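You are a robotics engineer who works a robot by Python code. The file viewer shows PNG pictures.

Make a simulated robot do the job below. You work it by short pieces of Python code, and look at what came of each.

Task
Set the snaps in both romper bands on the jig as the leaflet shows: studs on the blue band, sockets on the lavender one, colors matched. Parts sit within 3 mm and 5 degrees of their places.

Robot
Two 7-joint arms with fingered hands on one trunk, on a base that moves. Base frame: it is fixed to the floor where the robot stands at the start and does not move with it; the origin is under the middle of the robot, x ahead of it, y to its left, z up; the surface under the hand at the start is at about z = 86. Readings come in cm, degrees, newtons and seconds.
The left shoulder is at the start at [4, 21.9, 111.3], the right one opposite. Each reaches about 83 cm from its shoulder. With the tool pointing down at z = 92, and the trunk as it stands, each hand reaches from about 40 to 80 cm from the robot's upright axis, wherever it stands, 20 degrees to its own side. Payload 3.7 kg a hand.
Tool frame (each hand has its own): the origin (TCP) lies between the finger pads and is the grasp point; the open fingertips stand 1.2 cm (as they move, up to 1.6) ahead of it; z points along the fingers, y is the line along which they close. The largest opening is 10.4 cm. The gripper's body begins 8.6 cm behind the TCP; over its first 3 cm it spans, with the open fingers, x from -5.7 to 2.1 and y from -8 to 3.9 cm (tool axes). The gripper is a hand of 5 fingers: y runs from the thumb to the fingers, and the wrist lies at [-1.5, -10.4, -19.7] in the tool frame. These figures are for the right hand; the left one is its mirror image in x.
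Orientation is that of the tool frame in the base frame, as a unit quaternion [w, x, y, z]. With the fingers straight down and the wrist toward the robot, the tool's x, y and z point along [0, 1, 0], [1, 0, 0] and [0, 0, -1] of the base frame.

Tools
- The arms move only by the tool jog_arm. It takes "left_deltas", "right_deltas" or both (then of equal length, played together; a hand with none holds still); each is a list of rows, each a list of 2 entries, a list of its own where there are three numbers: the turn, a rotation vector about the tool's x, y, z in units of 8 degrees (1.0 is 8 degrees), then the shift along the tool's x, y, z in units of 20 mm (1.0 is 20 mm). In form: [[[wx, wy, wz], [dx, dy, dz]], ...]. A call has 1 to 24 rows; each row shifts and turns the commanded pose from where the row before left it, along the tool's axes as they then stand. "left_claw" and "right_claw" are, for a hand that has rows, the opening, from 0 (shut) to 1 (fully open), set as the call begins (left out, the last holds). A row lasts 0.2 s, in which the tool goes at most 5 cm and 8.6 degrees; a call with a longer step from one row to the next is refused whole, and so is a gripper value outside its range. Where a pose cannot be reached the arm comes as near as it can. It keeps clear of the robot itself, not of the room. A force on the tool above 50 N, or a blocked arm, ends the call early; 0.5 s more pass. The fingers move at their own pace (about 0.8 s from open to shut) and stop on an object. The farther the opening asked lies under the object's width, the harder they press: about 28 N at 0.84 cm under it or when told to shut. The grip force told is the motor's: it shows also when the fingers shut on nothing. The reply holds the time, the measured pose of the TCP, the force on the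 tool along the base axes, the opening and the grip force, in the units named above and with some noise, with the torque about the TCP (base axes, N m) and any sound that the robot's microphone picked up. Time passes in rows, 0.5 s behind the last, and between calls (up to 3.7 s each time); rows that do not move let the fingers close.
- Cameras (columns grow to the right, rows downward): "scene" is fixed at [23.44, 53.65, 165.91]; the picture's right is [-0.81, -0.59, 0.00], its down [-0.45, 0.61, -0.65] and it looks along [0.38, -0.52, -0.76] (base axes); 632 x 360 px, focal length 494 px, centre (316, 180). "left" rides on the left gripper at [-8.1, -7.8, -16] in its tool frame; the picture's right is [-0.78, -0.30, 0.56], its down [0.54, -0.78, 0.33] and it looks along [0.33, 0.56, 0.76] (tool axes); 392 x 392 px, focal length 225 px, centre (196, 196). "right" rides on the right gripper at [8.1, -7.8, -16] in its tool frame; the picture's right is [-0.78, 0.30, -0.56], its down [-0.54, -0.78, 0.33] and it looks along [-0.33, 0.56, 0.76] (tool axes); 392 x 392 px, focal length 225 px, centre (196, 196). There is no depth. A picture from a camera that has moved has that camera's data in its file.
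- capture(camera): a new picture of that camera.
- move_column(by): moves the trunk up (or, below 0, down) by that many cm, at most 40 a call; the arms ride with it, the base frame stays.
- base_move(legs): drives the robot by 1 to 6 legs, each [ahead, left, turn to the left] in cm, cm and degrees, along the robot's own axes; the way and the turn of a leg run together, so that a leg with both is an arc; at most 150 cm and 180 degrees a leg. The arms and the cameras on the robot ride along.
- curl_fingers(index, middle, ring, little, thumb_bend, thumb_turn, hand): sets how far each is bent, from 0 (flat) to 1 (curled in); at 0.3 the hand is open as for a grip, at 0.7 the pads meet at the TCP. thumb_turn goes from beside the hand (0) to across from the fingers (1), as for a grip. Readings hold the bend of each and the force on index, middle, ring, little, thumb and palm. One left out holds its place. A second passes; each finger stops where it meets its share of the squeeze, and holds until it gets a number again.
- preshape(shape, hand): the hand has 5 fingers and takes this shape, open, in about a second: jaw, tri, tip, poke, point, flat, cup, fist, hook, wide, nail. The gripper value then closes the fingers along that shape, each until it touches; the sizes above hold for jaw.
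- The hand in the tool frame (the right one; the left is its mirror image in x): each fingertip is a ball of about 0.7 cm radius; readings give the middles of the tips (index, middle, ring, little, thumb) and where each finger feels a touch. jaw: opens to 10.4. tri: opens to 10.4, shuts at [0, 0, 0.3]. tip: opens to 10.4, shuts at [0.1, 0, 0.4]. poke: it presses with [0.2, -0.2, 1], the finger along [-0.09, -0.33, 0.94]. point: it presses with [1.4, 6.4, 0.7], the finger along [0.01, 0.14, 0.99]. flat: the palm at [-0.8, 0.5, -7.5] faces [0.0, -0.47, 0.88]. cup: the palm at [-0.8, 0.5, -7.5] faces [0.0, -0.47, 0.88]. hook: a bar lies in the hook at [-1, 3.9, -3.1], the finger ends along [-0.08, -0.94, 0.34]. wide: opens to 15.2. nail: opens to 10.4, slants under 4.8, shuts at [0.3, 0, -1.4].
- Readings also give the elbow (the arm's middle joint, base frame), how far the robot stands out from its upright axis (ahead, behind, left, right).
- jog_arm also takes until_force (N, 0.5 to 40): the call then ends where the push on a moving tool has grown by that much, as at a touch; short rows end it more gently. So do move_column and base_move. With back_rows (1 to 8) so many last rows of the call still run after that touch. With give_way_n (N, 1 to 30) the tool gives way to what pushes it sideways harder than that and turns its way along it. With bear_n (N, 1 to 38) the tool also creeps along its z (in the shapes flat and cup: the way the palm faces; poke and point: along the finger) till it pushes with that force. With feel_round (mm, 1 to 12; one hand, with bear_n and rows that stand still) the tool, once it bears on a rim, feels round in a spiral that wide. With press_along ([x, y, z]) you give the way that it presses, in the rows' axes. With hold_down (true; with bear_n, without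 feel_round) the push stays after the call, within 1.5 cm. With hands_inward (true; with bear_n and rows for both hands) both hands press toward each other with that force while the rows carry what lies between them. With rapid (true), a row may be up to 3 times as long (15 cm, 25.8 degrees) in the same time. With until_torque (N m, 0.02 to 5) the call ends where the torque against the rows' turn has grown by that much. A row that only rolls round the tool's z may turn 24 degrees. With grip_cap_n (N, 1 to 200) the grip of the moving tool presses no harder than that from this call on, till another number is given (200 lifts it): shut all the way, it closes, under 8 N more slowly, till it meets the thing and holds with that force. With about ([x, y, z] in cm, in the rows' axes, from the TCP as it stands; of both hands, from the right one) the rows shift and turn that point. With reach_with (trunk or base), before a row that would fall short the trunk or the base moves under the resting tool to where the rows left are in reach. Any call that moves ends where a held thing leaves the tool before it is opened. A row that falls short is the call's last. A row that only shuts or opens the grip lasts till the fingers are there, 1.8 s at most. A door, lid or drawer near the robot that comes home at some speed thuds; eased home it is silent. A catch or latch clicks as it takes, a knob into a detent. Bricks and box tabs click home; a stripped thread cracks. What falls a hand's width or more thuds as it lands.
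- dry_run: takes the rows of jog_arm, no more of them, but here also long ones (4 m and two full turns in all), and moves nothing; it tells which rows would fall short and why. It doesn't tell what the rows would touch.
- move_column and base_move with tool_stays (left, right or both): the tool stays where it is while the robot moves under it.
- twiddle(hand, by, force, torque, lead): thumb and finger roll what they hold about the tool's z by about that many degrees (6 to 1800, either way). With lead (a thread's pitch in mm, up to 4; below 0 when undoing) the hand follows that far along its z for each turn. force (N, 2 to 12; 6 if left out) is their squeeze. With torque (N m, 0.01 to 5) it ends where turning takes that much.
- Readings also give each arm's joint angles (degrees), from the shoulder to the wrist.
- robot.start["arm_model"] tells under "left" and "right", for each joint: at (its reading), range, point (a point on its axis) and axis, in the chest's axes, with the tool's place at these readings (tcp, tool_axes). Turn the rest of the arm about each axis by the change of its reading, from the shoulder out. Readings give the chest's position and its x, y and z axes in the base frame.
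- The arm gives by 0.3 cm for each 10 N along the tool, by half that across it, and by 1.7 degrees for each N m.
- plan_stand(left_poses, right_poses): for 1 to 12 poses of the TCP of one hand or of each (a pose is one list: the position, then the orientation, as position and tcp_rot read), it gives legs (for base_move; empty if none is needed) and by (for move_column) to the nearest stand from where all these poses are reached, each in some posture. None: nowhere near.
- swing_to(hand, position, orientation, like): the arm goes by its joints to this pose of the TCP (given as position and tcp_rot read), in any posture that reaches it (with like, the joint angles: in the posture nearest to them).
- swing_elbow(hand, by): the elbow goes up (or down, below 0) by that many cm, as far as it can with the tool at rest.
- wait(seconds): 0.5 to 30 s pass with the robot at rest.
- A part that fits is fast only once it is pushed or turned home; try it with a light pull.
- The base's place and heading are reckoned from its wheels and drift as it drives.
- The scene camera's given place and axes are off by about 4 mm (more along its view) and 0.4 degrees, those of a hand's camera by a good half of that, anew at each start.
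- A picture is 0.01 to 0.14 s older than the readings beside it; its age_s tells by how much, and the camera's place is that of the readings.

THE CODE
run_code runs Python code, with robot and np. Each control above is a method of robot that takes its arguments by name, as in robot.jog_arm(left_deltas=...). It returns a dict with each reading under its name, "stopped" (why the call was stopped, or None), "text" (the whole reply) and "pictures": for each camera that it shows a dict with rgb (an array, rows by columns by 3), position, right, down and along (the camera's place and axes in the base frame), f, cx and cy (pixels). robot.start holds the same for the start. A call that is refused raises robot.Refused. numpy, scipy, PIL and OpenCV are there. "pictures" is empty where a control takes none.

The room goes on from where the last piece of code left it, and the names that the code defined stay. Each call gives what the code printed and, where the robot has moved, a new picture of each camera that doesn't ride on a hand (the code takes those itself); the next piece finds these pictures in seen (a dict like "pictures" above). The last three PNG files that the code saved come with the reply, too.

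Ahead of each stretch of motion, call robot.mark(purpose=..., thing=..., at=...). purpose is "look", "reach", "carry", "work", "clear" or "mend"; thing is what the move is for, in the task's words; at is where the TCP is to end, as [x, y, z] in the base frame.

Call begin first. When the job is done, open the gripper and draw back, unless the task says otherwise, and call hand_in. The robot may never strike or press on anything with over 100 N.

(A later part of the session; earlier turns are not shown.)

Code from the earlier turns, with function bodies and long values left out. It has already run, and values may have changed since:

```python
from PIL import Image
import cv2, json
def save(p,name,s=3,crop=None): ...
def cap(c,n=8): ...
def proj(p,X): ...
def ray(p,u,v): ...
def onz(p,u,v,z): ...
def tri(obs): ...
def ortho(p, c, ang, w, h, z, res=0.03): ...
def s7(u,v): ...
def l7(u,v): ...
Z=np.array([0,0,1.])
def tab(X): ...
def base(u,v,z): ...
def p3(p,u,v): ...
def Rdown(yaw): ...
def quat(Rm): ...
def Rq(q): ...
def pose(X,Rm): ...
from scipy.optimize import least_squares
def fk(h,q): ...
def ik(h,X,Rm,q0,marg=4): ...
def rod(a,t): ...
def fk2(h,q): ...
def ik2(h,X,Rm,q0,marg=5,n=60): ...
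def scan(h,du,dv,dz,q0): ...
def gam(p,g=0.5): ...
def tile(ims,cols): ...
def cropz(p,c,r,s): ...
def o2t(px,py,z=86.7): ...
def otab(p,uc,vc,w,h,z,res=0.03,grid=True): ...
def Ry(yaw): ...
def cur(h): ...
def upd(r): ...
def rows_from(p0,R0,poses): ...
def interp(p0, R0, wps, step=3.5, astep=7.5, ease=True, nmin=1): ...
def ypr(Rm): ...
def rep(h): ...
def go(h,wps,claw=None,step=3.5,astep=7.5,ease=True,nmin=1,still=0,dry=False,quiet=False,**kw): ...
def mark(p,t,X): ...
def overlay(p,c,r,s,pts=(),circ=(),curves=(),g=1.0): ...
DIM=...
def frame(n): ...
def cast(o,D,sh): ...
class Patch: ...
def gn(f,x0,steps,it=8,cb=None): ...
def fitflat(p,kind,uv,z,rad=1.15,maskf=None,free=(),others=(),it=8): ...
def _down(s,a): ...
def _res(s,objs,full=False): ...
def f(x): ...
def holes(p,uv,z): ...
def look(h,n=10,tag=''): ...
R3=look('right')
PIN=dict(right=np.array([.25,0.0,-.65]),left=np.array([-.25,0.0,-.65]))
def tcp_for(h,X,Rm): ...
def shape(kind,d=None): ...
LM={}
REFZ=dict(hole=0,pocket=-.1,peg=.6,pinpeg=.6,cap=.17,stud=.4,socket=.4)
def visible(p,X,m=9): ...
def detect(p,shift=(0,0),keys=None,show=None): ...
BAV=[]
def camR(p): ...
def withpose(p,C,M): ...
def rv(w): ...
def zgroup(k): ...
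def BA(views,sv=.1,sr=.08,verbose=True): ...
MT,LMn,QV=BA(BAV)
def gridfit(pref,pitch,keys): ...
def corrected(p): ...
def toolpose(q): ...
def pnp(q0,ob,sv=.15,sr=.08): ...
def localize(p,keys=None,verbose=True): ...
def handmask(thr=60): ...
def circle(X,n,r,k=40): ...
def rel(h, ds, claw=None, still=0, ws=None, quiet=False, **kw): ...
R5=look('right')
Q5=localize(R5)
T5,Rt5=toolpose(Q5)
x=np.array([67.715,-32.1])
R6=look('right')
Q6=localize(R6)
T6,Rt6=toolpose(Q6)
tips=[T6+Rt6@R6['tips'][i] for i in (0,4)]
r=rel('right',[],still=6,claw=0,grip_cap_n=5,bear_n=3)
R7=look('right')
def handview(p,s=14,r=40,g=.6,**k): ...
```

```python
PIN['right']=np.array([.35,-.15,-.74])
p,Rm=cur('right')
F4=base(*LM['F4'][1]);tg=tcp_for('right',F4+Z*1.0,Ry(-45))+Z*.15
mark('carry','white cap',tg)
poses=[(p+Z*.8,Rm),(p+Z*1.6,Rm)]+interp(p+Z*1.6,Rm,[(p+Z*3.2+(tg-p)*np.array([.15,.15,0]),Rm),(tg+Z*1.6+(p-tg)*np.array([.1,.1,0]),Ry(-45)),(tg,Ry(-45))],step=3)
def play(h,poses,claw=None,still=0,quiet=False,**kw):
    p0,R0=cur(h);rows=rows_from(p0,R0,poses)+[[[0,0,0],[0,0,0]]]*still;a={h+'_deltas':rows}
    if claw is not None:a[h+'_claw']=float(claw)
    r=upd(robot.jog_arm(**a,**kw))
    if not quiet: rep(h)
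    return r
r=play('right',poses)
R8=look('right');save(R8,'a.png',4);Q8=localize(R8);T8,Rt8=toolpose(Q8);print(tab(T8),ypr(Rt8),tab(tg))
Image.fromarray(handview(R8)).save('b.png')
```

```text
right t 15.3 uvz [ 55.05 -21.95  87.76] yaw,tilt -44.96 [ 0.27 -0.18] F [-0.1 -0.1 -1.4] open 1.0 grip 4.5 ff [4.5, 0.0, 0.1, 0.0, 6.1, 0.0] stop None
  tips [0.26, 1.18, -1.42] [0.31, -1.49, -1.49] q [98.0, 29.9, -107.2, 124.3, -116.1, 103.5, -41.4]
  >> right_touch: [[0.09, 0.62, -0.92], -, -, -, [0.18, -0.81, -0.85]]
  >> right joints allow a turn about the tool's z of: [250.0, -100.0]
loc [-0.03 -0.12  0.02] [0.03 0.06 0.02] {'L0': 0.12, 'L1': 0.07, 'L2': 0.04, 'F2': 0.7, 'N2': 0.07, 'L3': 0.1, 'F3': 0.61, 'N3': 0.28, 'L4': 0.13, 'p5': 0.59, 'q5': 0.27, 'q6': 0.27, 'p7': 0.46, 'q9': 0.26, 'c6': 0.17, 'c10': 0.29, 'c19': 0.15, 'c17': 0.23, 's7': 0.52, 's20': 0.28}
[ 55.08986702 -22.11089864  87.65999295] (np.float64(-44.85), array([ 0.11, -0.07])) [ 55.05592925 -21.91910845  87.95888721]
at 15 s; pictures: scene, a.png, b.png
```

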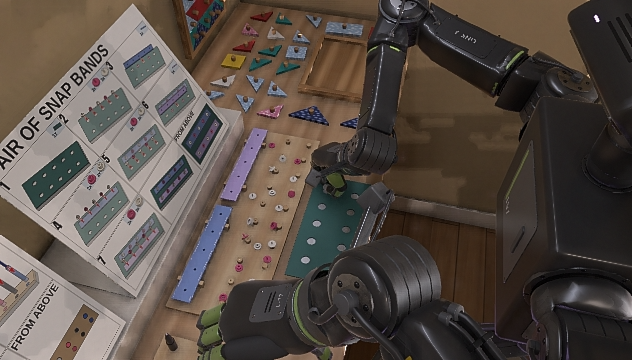

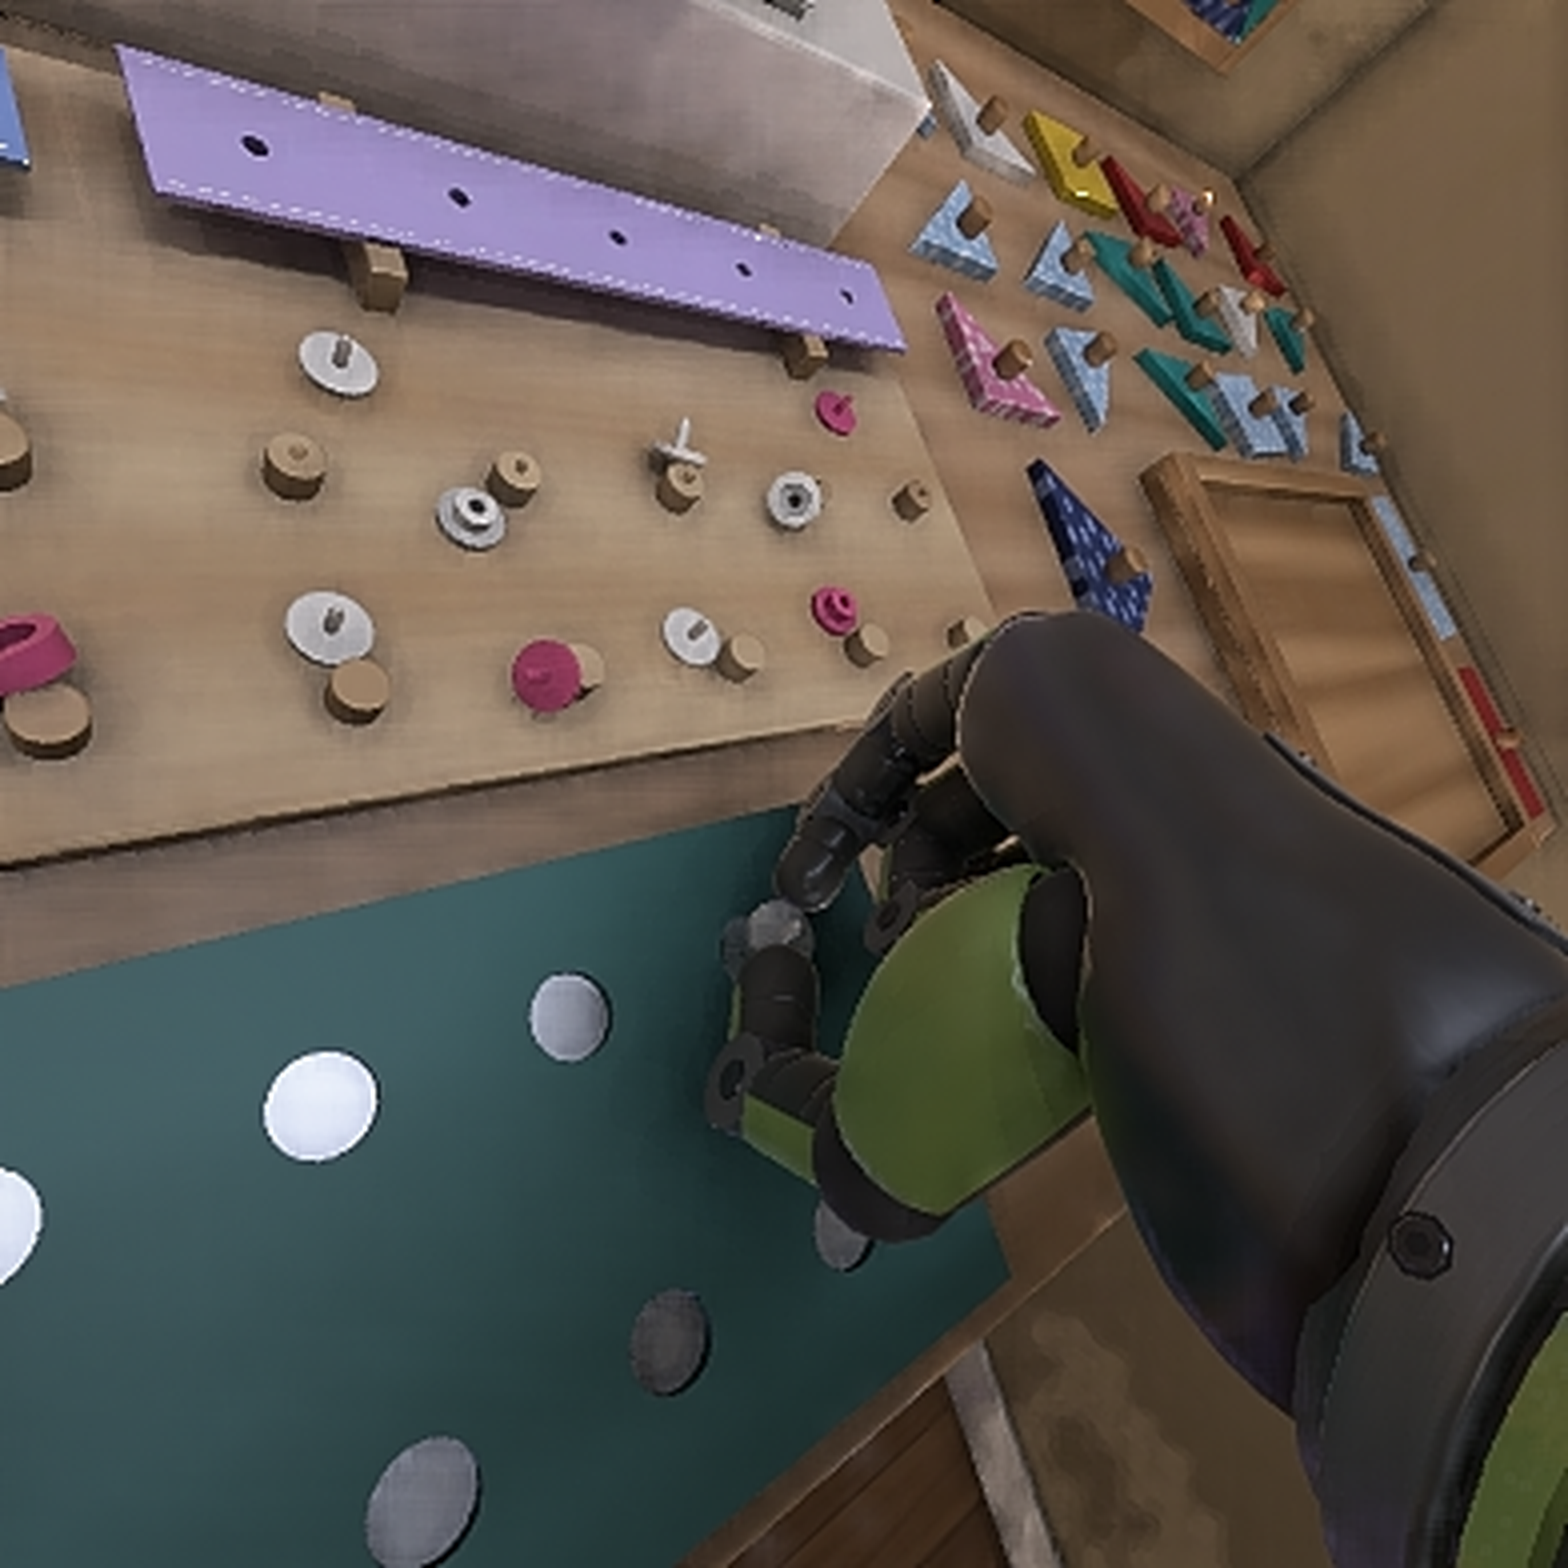

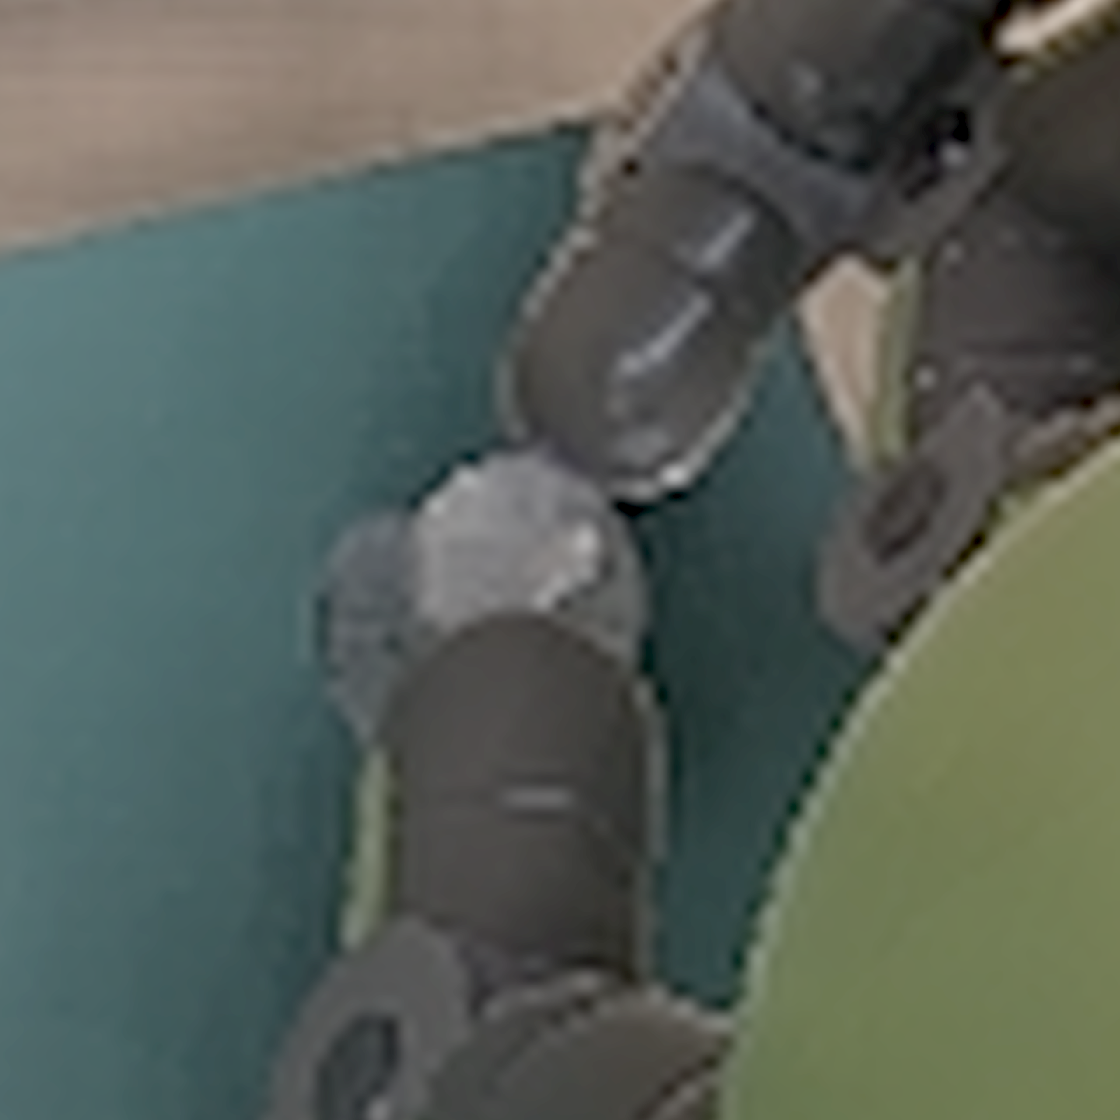

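```python
ims=[]
for k in ['F2','F3','N2','N3']:
    x,e,v=fitflat(Q8,'pocket',LM[k][1][:2],LM[k][1][2],rad=1.2,free=('r','h'));print(k,x.round(3),LM[k][1].round(3),e);ims.append(v)
for k in ['F0','F1','F2','F3','F4']:
    x,e,v=fitflat(QV[1],'pocket',LM[k][1][:2],LM[k][1][2],rad=1.3,free=('r','h'));print(k,x.round(3),LM[k][1].round(3),e)
Image.fromarray(tile(ims,2)).save('a.png')
Image.fromarray(tile([cropz(R8,proj(Q8,base(*LM[k][1])),22,14) for k in ['F2','F3','N2','N3']],2)).save('b.png')
```

```text
F2 [ 55.233 -13.174   0.794   0.23 ] [ 55.276 -13.192  87.549] 6.068319937392438
F3 [ 55.213 -17.364   0.793   0.279] [ 55.237 -17.379  87.549] 7.9415350649230865
N2 [ 49.435 -13.139   0.791   0.247] [ 49.475 -13.147  87.549] 4.944963240671019
N3 [ 49.406 -17.328   0.789   0.278] [ 49.438 -17.325  87.549] 4.100771098368361
F0 [55.339 -4.823  0.811  0.215] [55.355 -4.819 87.549] 5.942181439072908
F1 [55.317 -9.019  0.804  0.24 ] [55.315 -9.006 87.549] 5.481058800820147
F2 [ 55.272 -13.192   0.794   0.204] [ 55.276 -13.192  87.549] 4.983585796036511
F3 [ 55.256 -17.404   0.799   0.256] [ 55.237 -17.379  87.549] 4.736375981329704
F4 [ 55.205 -21.579   0.776   0.182] [ 55.197 -21.566  87.549] 4.165581271073456
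at 15 s; pictures: b.png
```

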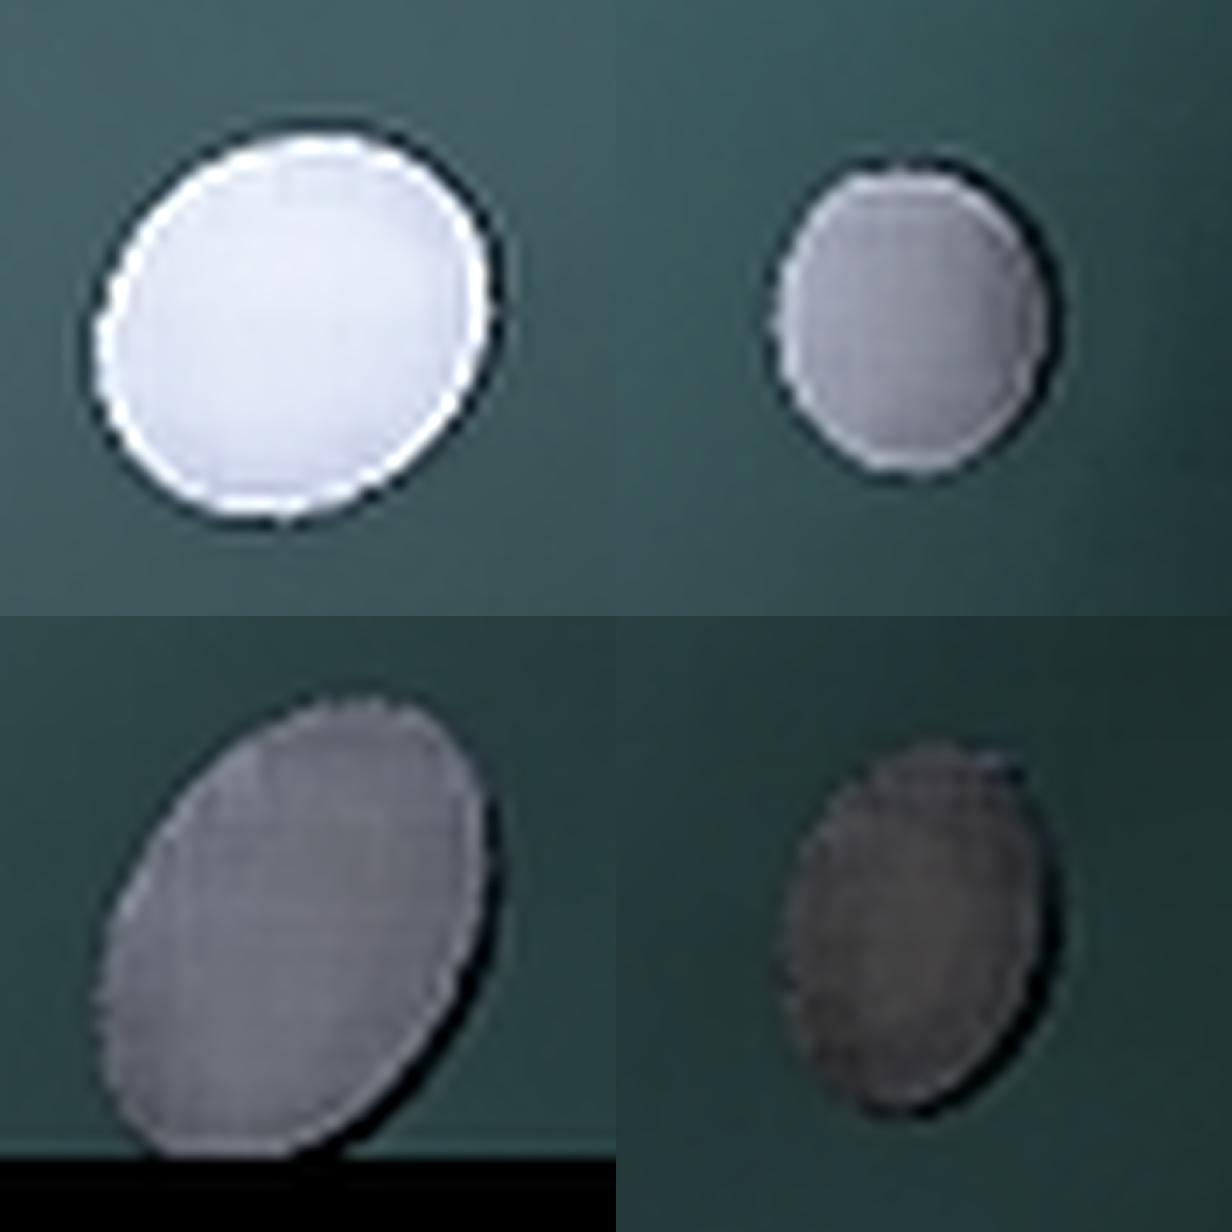

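```python
DIM['pocket']=dict(r=.795,h=.23);DIM['cap']=dict(r=.76,t=.18,rp=.125,h=.76);DIM['stud']=dict(r=.72,t=.22,rb=.42,h=.56,ri=.18);DIM['hole']=dict(r=.225);REFZ['pocket']=-.1
def lat(k,g):
    # g: jig(u,v,a,z,pitch,gap) pegs(u,v,a,z,pitch,gap) L(u,v,a) B(u,v,a) zband
    i=int(k[1:]) if k[0] in 'FNpqLB' else None
    def pt(o,a,du,dv,z): c,s=np.cos(np.radians(a)),np.sin(np.radians(a));return np.array([o[0]+c*du-s*dv,o[1]+s*du+c*dv,z])
    if k[0] in 'FN': return pt(g[0:2],g[2],-g[5]*(k[0]=='N'),-(i-2)*g[4],g[3])
    if k[0] in 'pq': return pt(g[6:8],g[8],g[11]*(k[0]=='q'),-(i-5)*g[10],g[9])
    if k[0]=='L': return pt(g[12:14],g[14],0,-(i-2)*g[4],g[18])
    if k[0]=='B': return pt(g[15:17],g[17],0,-(i-2)*g[4],g[18])
G0=np.array([55.27,-13.19,-.5,87.55,4.19,5.8, 62.11,-15.48,-.4,86.76,4.49,4.83, 73.66,-24.58,-.45, 73.85,-2.06,-.45,88.08])
def BA2(views,G0,sv=.08,sr=.06):
    keys=sorted({k for p in views for k in p['ob']});fk_=[k for k in keys if k[0] not in 'FNpqLB'];nv=len(views)
    def unpack(x): return {'right':x[0:6],'left':x[6:12]},x[12:15],x[15:34],x[34:34+6*nv].reshape(nv,6),dict(zip(fk_,x[34+6*nv:].reshape(-1,2)))
    def poses(x):
        mt,odo,g,pv,lm=unpack(x);o=[]
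        for p,d in zip(views,pv):
            M=camR(p);m=mt[p['cam']];C=p['position']+M@m[:3]+d[:3];M=rv(d[3:])@M@rv(m[3:])
            if p['nm'] in('R0','L0'): Q=rv([0,0,odo[2]]);C=Q@C+np.r_[odo[:2],0];M=Q@M
            o.append(withpose(p,C,M))
        return o
    def f(x):
        mt,odo,g,pv,lm=unpack(x);r=[]
        XX={k:base(*((np.r_[lm[k],g[9]] if k in lm else lat(k,g))+[0,0,REFZ[LM[k][0]]])) for k in keys}
        for q in poses(x):
            ks=list(q['ob']);w=np.array([1/.1 if LM[k][0] in('hole','pocket') else 1/.22 for k in ks])
            if q['cam']=='left':w=w*.7
            e=(proj(q,np.array([XX[k] for k in ks]))-np.array([q['ob'][k][0] for k in ks]))*w[:,None]
            n=np.linalg.norm(e,axis=1,keepdims=True)+1e-9;r.append((e*np.sqrt(4*np.log1p(n**2/4))/n).ravel())
        s=np.array([[3 if p['nm'] in('R1','L1') else 1] for p in views])
        r+=[x[0:3]/.25,x[3:6]/.3,x[6:9]/.25,x[9:12]/.3,odo/np.array([.5,.5,.4]),(pv/np.array([sv]*3+[sr]*3)/s).ravel(),[(g[4]-4.2)/.003]]
        return np.concatenate(r)
    x0=np.r_[MT['right'],MT['left'],np.zeros(3),G0,np.zeros(6*nv),np.array([LM[k][1][:2] for k in fk_]).ravel()]
    s=least_squares(f,x0,max_nfev=30);mt,odo,g,pv,lm=unpack(s.x);sd=np.sqrt(np.diag(np.linalg.pinv(s.jac.T@s.jac)))
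    print('cost',s.cost*2,len(s.fun));print('mount',{k:v.round(2) for k,v in mt.items()},sd[:12].round(2));print('odo',odo.round(2),g.round(3))
    for p,d in zip(views,pv):print(p['nm'],tab(d[:3]).round(2),tab(d[3:]).round(2))
    return mt,g,lm,poses(s.x)
for p,q in zip(BAV,QV): p['ob']=detect(q)
R8['ob']=detect(Q8);R8['nm']='R8';BAV.append(R8)
MT,G1,lm,QV=BA2(BAV,G0)
for k in LM:
    if k[0] in 'FNpqLB': LM[k][1]=lat(k,G1)
    elif k in lm: LM[k][1]=np.r_[lm[k],G1[9]]
    else: LM[k][1][2]=G1[9]
ZB,ZJ,ZBAND=G1[9],G1[3],G1[18]
Q8=localize(R8);Q6=localize(R6);T6,Rt6=toolpose(Q6);print('board in tool at touch',(T6[2]-ZB))
```

```text
cost 136.5981164150141 368
mount {'right': array([-0.23,  0.02, -0.1 , -0.17,  0.3 , -0.  ]), 'left': array([ 0.13,  0.14, -0.23,  0.1 , -0.11,  0.2 ])} [0.13 0.11 0.15 0.12 0.08 0.14 0.17 0.14 0.17 0.13 0.12 0.14]
odo [-0.01  0.01 -0.11] [ 55.314 -13.092  -0.497  87.488   4.199   5.805  62.204 -15.414  -0.511
  86.723   4.5     4.815  73.75  -24.566  -0.452  73.95   -1.977  -0.434
  88.022]
R0 [ 0.04 -0.02  0.04] [-0.01 -0.02 -0.03]
L0 [-0.04  0.02  0.01] [ 0.   -0.01  0.02]
R1 [ 0.1  -0.11  0.  ] [ 0.   -0.07  0.06]
L1 [ 0.17 -0.13 -0.04] [ 0.03  0.02 -0.21]
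R2 [0.03 0.06 0.01] [-0.02 -0.01  0.02]
R3 [-0.09 -0.08 -0.  ] [-0.02  0.01 -0.02]
R4 [ 0.07  0.09 -0.03] [ 0.   -0.01  0.01]
R8 [-0.03 -0.04 -0.02] [0.04 0.01 0.01]
loc [-0.03 -0.04 -0.02] [0.03 0.   0.  ] {'L0': 0.12, 'L1': 0.05, 'L2': 0.06, 'F2': 0.04, 'N2': 0.05, 'L3': 0.14, 'F3': 0.09, 'N3': 0.04, 'L4': 0.29, 'p5': 0.32, 'q5': 0.21, 'q6': 0.26, 'p7': 0.35, 'q9': 0.11, 'c6': 0.07, 'c10': 0.05, 'c19': 0.05, 'c17': 0.11, 's7': 0.45, 's20': 0.28}
loc [0.05 0.13 0.04] [0.02 0.04 0.09] {'L2': 0.06, 'L3': 0.04, 'L4': 0.03, 'p7': 0.15, 'p8': 0.1, 'c10': 0.15, 'c19': 0.23, 's20': 0.81}
board in tool at touch -0.7153334552729262
at 15 s; pictures: none, as the robot has not moved
```

```python
def _basis(s,objs):
    T=np.full(len(s.D),1e9);I=np.full(len(s.D),-1);A=np.zeros(len(s.D));k0=0;cyl=[]
    for X,n,sh in objs:
        F=frame(n);o=F.T@(s.p['position']-X);D=s.D@F;t,i=cast(o,D,sh);m=t<T
        T[m]=t[m];I[m]=i[m]+k0;A[m]=np.arctan2(o[1]+t[m]*D[m,1],o[0]+t[m]*D[m,0]);k0+=len(sh);cyl+=[x[0]=='c' for x in sh]
    bg=s.down(I<0);B=[bg,bg*s.xx,bg*s.yy]
    if bg.max()>0:
        hal=cv2.GaussianBlur(1-bg,(0,0),2.5)*bg;B+=[hal,hal*s.xx,hal*s.yy]
    for k in range(k0):
        m=I==k
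        if m.sum()<3: continue
        d=s.down(m);B.append(d)
        if cyl[k]: B+=[s.down(m*np.cos(A)),s.down(m*np.sin(A))]
        elif m.sum()>25*s.ss**2: B+=[d*s.xx,d*s.yy]
    return np.stack(B,-1)
Patch.basis=_basis
def hv2px(P_,cam='right'): return (np.array(P_,float)+.5)/14-40+np.array([197 if cam=='right' else 195,232])
THUMB=hv2px([(375,730),(400,680),(450,635),(520,612),(590,630),(640,690),(655,760),(660,1100),(340,1100)])
INDEX=hv2px([(500,370),(520,425),(565,460),(630,485),(700,460),(760,350),(860,200),(700,100)])
def polymask(polys,m=1.3):
    def f(s):
        o=np.ones((s.h,s.w),bool)
        for P_ in polys:
            P_=np.asarray(P_,np.float32)
            for j in range(s.h):
                for i in range(s.w):
                    if o[j,i] and cv2.pointPolygonTest(P_,(float(s.x0+i),float(s.y0+j)),True)>-m:o[j,i]=False
        return o
    return f
def fitheld(q,kind,c0,polys,others=(),tilt=False,rad=1.1,n0=None,m=1.3):
    T,Rt=toolpose(q);pt=Patch(q,T+Rt@(np.array(c0)+[0,0,-.2]),rad,polymask(polys,m))
    def ob(x):
        n=np.array([x[2],x[3],-1.]) if tilt else (np.array([0,0,-1.]) if n0 is None else n0)
        return [(T+Rt@np.array([x[0],x[1],c0[2]]),Rt@n/np.linalg.norm(n),shape(kind))]+list(others)
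    x,e=gn(lambda x:pt.res(ob(x)),list(c0[:2])+([0,0] if tilt else []),[.025]*2+([.04]*2 if tilt else []),9,lambda x:pt.reweight(ob(x),10))
    return x,e,pt.view(ob(x),16)
def pocket(k): return (base(*LM[k][1]),Z,shape('pocket'))
T8,Rt8=toolpose(Q8)
x,e,v=fitheld(Q8,'cap',(.4,-.15,-.715),[THUMB,INDEX],[pocket('F4')]);print(x,e)
x2,e2,v2=fitheld(Q8,'cap',(.4,-.15,-.715),[THUMB,INDEX],[pocket('F4')],tilt=True);print(x2,e2)
C=T8+Rt8@np.array([*x,-.715]);print(tab(C),LM['F4'][1],Rt8.T@(base(*LM['F4'][1])-C))
Image.fromarray(np.vstack([v,v2])).save('a.png')
Image.fromarray(overlay(Q8,(195,232),22,24,curves=[(circle(C+Z*.18,Z,.76),(0,255,0)),(circle(base(*LM['F4'][1]),Z,.795),(255,255,0)),(np.array([C+Z*.18,C+Z*.76]),(255,0,0))],g=.6)).save('b.png')
```

```text
[ 0.44122732 -0.1033974 ] 4.706088300898758
[ 0.41799019 -0.12330242  0.10215195  0.08026095] 4.59756680997169
[ 55.33236718 -21.64301562  88.33962142] [ 55.24136697 -21.49026942  87.48779308] [ 0.04309976 -0.17475374  0.85136802]
at 15 s; pictures: a.png, b.png
```

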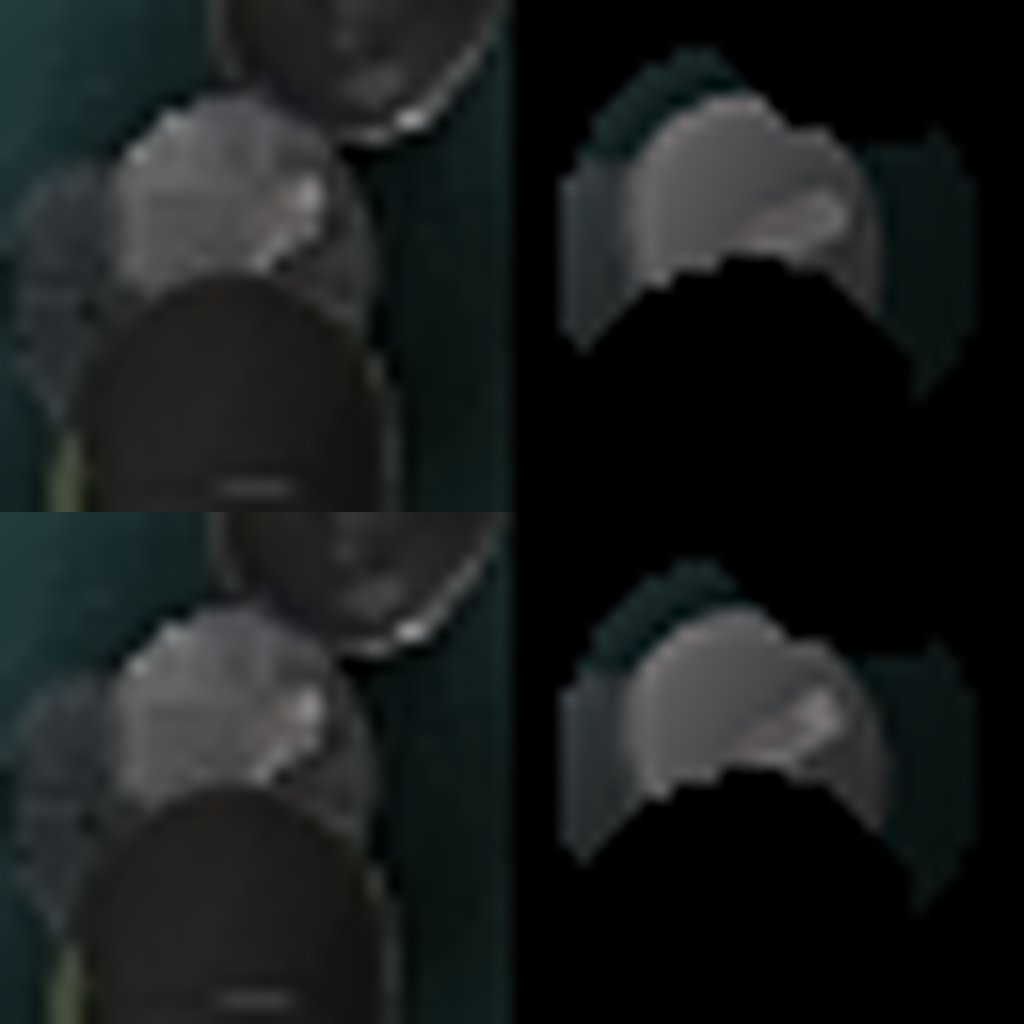

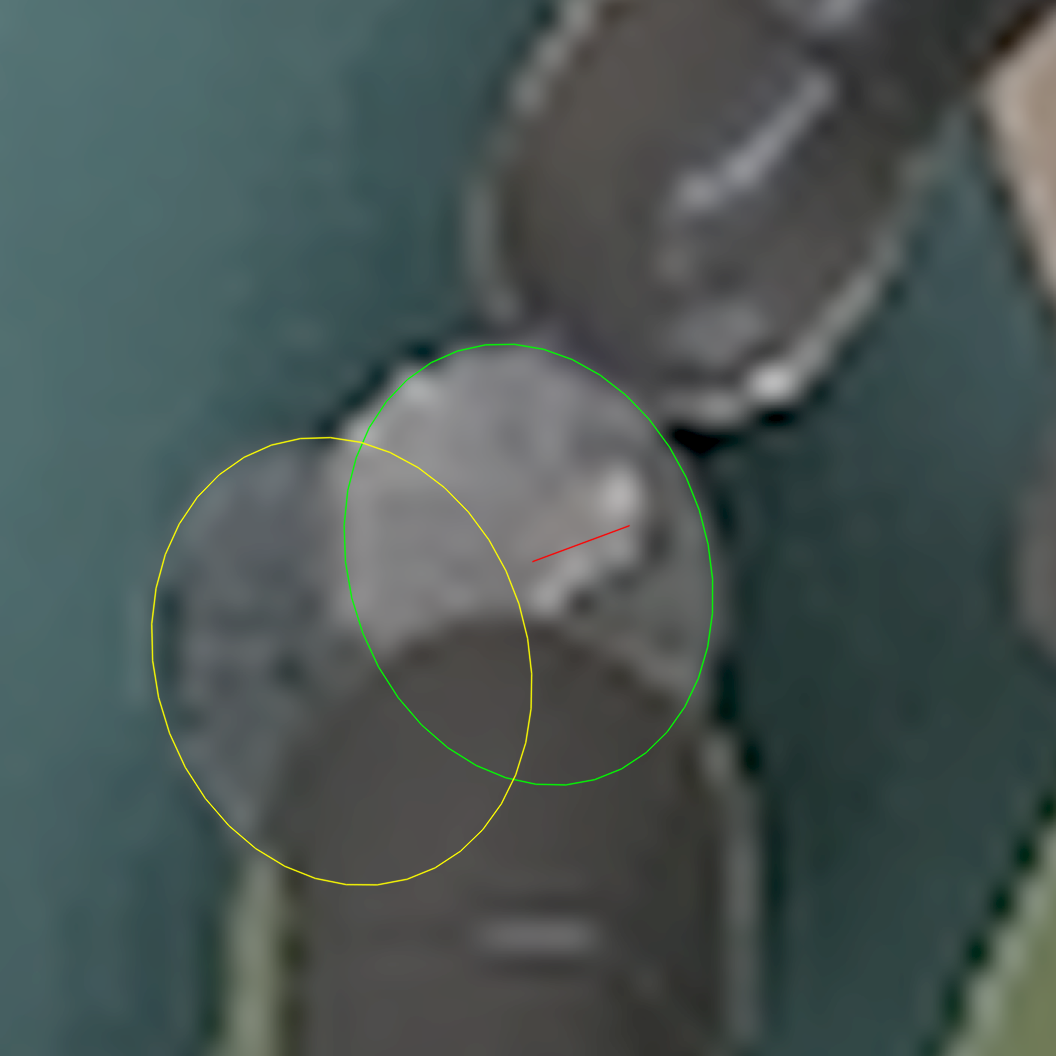

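```python
mark('carry','white cap',tcp_for('right',base(*LM['F4'][1]),Ry(-45)))
r=rel('right',[(.045,-.17,.3),(0,0,.25)],still=3,bear_n=2)
print(r.get('right_mean force'))
R9=look('right');Q9=localize(R9);T9,Rt9=toolpose(Q9)
def heldcheck(q,kind,key,c0,others=None,polys=None,name='b.png',tgt=None):
    T,Rt=toolpose(q);polys=polys or [THUMB,INDEX];others=[pocket(key)] if others is None else others
    x,e,v=fitheld(q,kind,c0,polys,others);x2,e2,v2=fitheld(q,kind,c0,polys,others,tilt=True)
    tg=base(*LM[key][1]) if tgt is None else tgt
    C=T+Rt@np.array([*x,c0[2]]);d=Rt.T@(tg-C);print('held',x.round(3),round(e,1),'tilted fit',x2.round(3),round(e2,1),'to target (tool)',d.round(3))
    D=DIM[kind];top=D['h'] if kind=='socket' else D['t']
    o=overlay(q,proj(q,C),22,20,curves=[(circle(C+Z*top,Z,D['r']),(0,255,0)),(circle(tg,Z,.795),(255,255,0)),(np.array([C+Z*top,C+Z*D['h']]),(255,0,0))],g=.6)
    Image.fromarray(tile([o,np.vstack([v,v2])[:880,:880]],2)).save(name)
    return x,d
x,d=heldcheck(Q9,'cap','F4',(.44,-.1,-.715))
```

```text
right t 16.5 uvz [ 55.06 -21.97  87.  ] yaw,tilt -44.96 [ 0.27 -0.18] F [-0.2 -0.5  2.6] open 1.02 grip 4.9 ff [8.0, 0.0, 0.0, 0.0, 7.2, 0.0] stop None
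  tips [0.26, 1.18, -1.42] [0.31, -1.49, -1.49] q [97.1, 29.7, -107.9, 124.1, -117.2, 103.2, -40.8]
  >> right_touch: [[0.35, 0.87, -0.77], -, -, -, [0.19, -0.89, -0.84]]
  >> right joints allow a turn about the tool's z of: [240.0, -100.0]
[0.08, 0.13, 1.95]
loc [-0.01  0.05 -0.02] [ 0.06  0.11 -0.  ] {'L0': 0.04, 'L1': 0.11, 'L2': 0.1, 'F2': 0.05, 'N2': 0.06, 'L3': 0.18, 'F3': 0.12, 'N3': 0.08, 'L4': 0.14, 'p5': 0.5, 'q5': 0.36, 'q6': 0.72, 'p7': 0.65, 'q9': 0.87, 'c6': 0.11, 'c10': 0.12, 'c19': 0.1, 'c17': 0.18, 's7': 0.44, 's20': 0.39}
held [ 0.438 -0.101] 4.6 tilted fit [ 0.414 -0.118  0.069  0.056] 4.4 to target (tool) [ 0.048 -0.095  0.135]
at 17 s; pictures: scene, b.png
```

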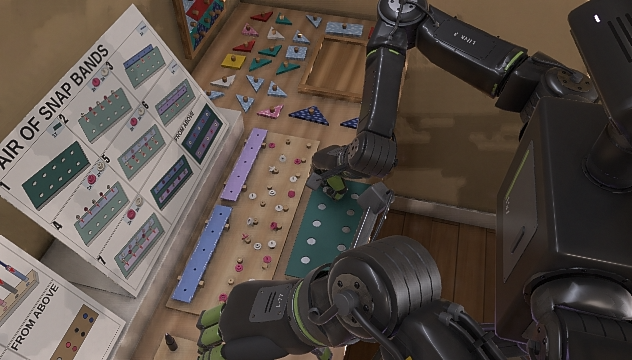

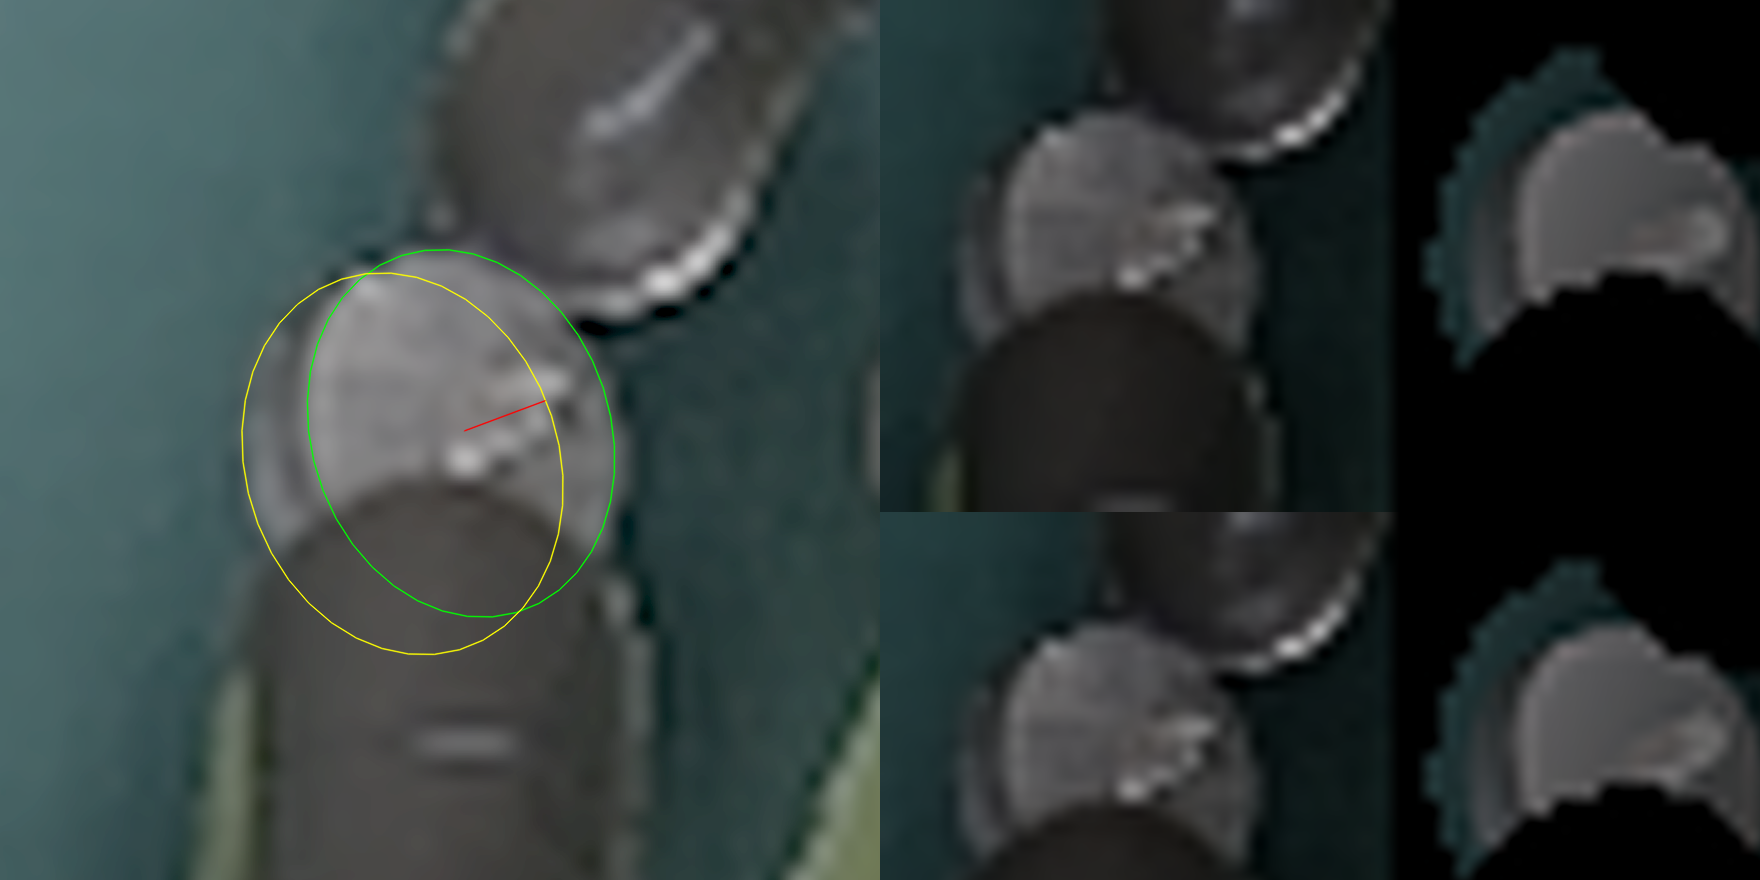

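```python
from scipy.ndimage import map_coordinates
Q7=localize(R7);T7,Rt7=toolpose(Q7);print('T7',tab(T7),T7[2]-ZB)
print(fitheld(Q7,'cap',(.44,-.1,T7[2]-ZB),[THUMB+[0,.8],INDEX])[:2])
Q3=localize(R3,verbose=False);x21=fitflat(Q3,'cap',(67.8,-32.1),ZB,rad=.95)[0];print('before grasp',Rt6.T@(base(*x21,ZB)-T6),fitheld(Q6,'cap',(.44,-.1,-.715),[THUMB+[-2,6],INDEX+[3,-6]])[:2])
def edgepts(q,A,B,n=40,w=4,chan=lambda im:im[...,1]-im[...,0]):
    # subpixel edge points near the projected segment A-B
    im=chan(q['rgb'].astype(float));out=[]
    for s in np.linspace(0,1,n):
        X=A+(B-A)*s
        if not visible(q,X,6):continue
        c=proj(q,X);d=proj(q,X+(B-A)*.01)-c;d/=np.linalg.norm(d);nn=np.array([-d[1],d[0]])
        t=np.arange(-w,w+.01,.25);pr=np.mean([map_coordinates(im,[(c[1]+k*d[1]+t*nn[1]),(c[0]+k*d[0]+t*nn[0])],order=1) for k in(-1,0,1)],0)
        g=np.abs(np.gradient(pr));i=g.argmax()
        if i<3 or i>len(t)-4:continue
        gg=np.clip(g[max(i-4,0):i+5]-g[i]*.3,0,None);out.append(c+nn*(gg@t[max(i-4,0):i+5])/gg.sum())
    return np.array(out)
lum=lambda im:im.mean(-1)
for nm,A,B in [('far',(58.25,-3,87.55),(58.05,-24.5,87.55)),('right',(57.6,-25.2,87.55),(47.2,-25.1,87.55)),('near',(46.6,-3,87.55),(46.4,-24.5,87.55))]:
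  for q in QV+[Q9]:
    E=edgepts(q,base(*A),base(*B),chan=lum)
    if len(E)<5:continue
    o=[]
    for z in (87.49,87.62):
        Pt=np.array([tab(onz(q,*e,z)) for e in E]);c,s=np.cos(np.radians(-.497)),np.sin(np.radians(-.497));d=Pt[:,:2]-G1[:2]
        o.append(np.median(d@np.array([c,s])) if nm!='right' else np.median(d@np.array([-s,c])))
    print(nm,q['nm'],len(E),np.round(o,3),'cam',tab(q['position']).round(1))
```

```text
loc [0.05 0.14 0.04] [-0.01  0.02  0.09] {'L2': 0.06, 'L3': 1.64, 'L4': 0.11, 'p7': 0.13, 'p8': 0.2, 'c10': 1.24, 'c19': 0.11, 's20': 0.71}
T7 [ 67.47533697 -32.31673421  86.03385641] -0.6895551890566907
(array([ 0.36747699, -0.13932583]), np.float64(4.8022663994130825))
before grasp [ 0.37574942  0.0182432  -0.71479875] (array([0.40738906, 0.01521793]), np.float64(4.643317729529525))
far R0 16 [2.913 2.88 ] cam [ 47.8 -21.1 128. ]
far L0 40 [2.894 2.823] cam [ 35.6   8.5 129.3]
far R1 13 [2.982 3.009] cam [ 66.5 -10.  127.9]
far R2 5 [2.928 2.921] cam [ 57.1 -24.3 109.8]
far R8 25 [2.907 2.883] cam [ 55.3 -10.5 103.6]
Traceback (most recent call last):
  File "code32", line 27, in <module>
    print(nm,q['nm'],len(E),np.round(o,3),'cam',tab(q['position']).round(1))
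             ~^^^^^^
KeyError: 'nm'
at 17 s; pictures: none, as the robot has not moved
```

```python
for nm,A,B in [('right',(57.6,-25.2,87.55),(47.2,-25.1,87.55)),('near',(46.6,-3,87.55),(46.4,-24.5,87.55)),('left',(57.8,-1.0,87.55),(47.2,-1.1,87.55))]:
  for q in QV+[Q9]:
    E=edgepts(q,base(*A),base(*B),chan=lum)
    if len(E)<5:continue
    o=[]
    for z in (87.49,87.62):
        Pt=np.array([tab(onz(q,*e,z)) for e in E]);c,s=np.cos(np.radians(-.497)),np.sin(np.radians(-.497));d=Pt[:,:2]-G1[:2]
        o.append(np.median(d@np.array([c,s])) if nm=='near' else np.median(d@np.array([-s,c])))
    print(nm,q.get('nm'),len(E),np.round(o,3),'cam',tab(q['position']).round(1))
Image.fromarray(np.hstack([cropz(gam(p,.6),(195,232),20,15) for p in (R7,R8,R9)])).save('a.png')
```

```text
right R0 40 [-12.216 -12.203] cam [ 47.8 -21.1 128. ]
right L0 15 [-12.21  -12.106] cam [ 35.6   8.5 129.3]
right R2 16 [-12.219 -12.213] cam [ 57.1 -24.3 109.8]
right R3 14 [-12.208 -12.201] cam [ 57.1 -24.3 104.4]
near R0 10 [-8.693 -8.689] cam [ 47.8 -21.1 128. ]
near L0 20 [-8.68  -8.715] cam [ 35.6   8.5 129.3]
left L0 39 [12.159 12.187] cam [ 35.6   8.5 129.3]
at 17 s; pictures: a.png
```

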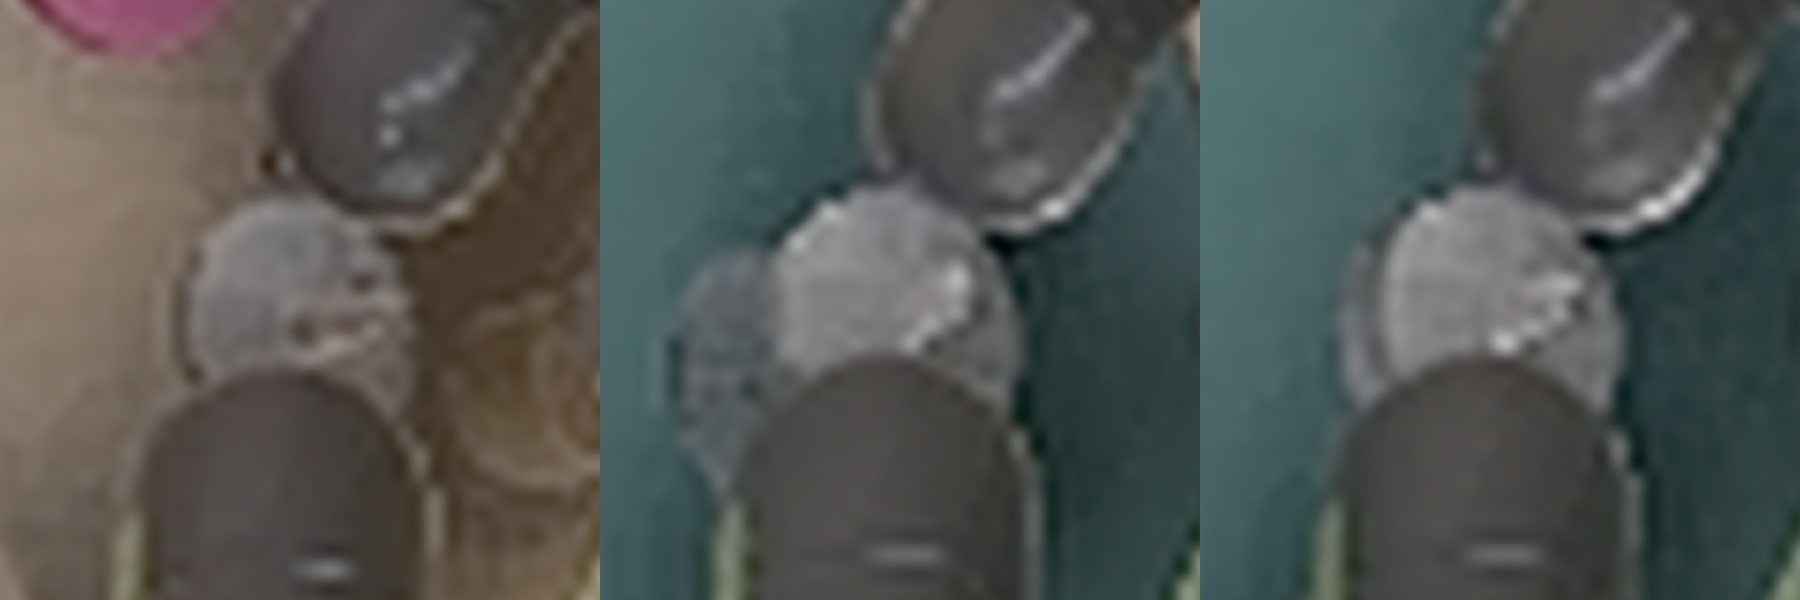

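```python
r=rel('right',[(.075,-.125,0)],still=2,bear_n=1)
R10=look('right');Q10=localize(R10);T10,Rt10=toolpose(Q10);print(Rt9.T@(T10-T9))
x,d=heldcheck(Q10,'cap','F4',(.44,-.1,-.715))
```

```text
right t 17.4 uvz [ 55.09 -21.76  86.98] yaw,tilt -44.96 [ 0.14 -0.09] F [-0.   0.4  0.4] open 1.01 grip 4.7 ff [5.7, 0.0, 0.0, 0.0, 6.4, 0.0] stop None
  tips [0.26, 1.18, -1.42] [0.31, -1.49, -1.49] q [97.1, 29.3, -107.7, 124.0, -116.9, 103.3, -40.6]
  >> right_touch: [[0.14, 0.76, -0.7], -, -, -, [0.19, -0.83, -0.93]]
  >> right joints allow a turn about the tool's z of: [240.0, -100.0]
loc [-0.06 -0.07 -0.03] [ 0.09  0.01 -0.02] {'L0': 0.14, 'L1': 0.07, 'L2': 0.18, 'F2': 0.08, 'N2': 0.04, 'L3': 0.1, 'F3': 0.09, 'N3': 0.02, 'L4': 0.26, 'p5': 0.34, 'q5': 0.17, 'q6': 0.53, 'p7': 0.38, 'q9': 0.42, 'c6': 0.1, 'c10': 0.03, 'c19': 0.14, 'c17': 0.19, 's7': 0.59, 's20': 0.33}
[ 0.09222222 -0.17815774 -0.02533206]
held [ 0.428 -0.104] 4.8 tilted fit [ 0.412 -0.117  0.084  0.074] 4.5 to target (tool) [-0.036  0.085  0.159]
at 17 s; pictures: scene, b.png
```

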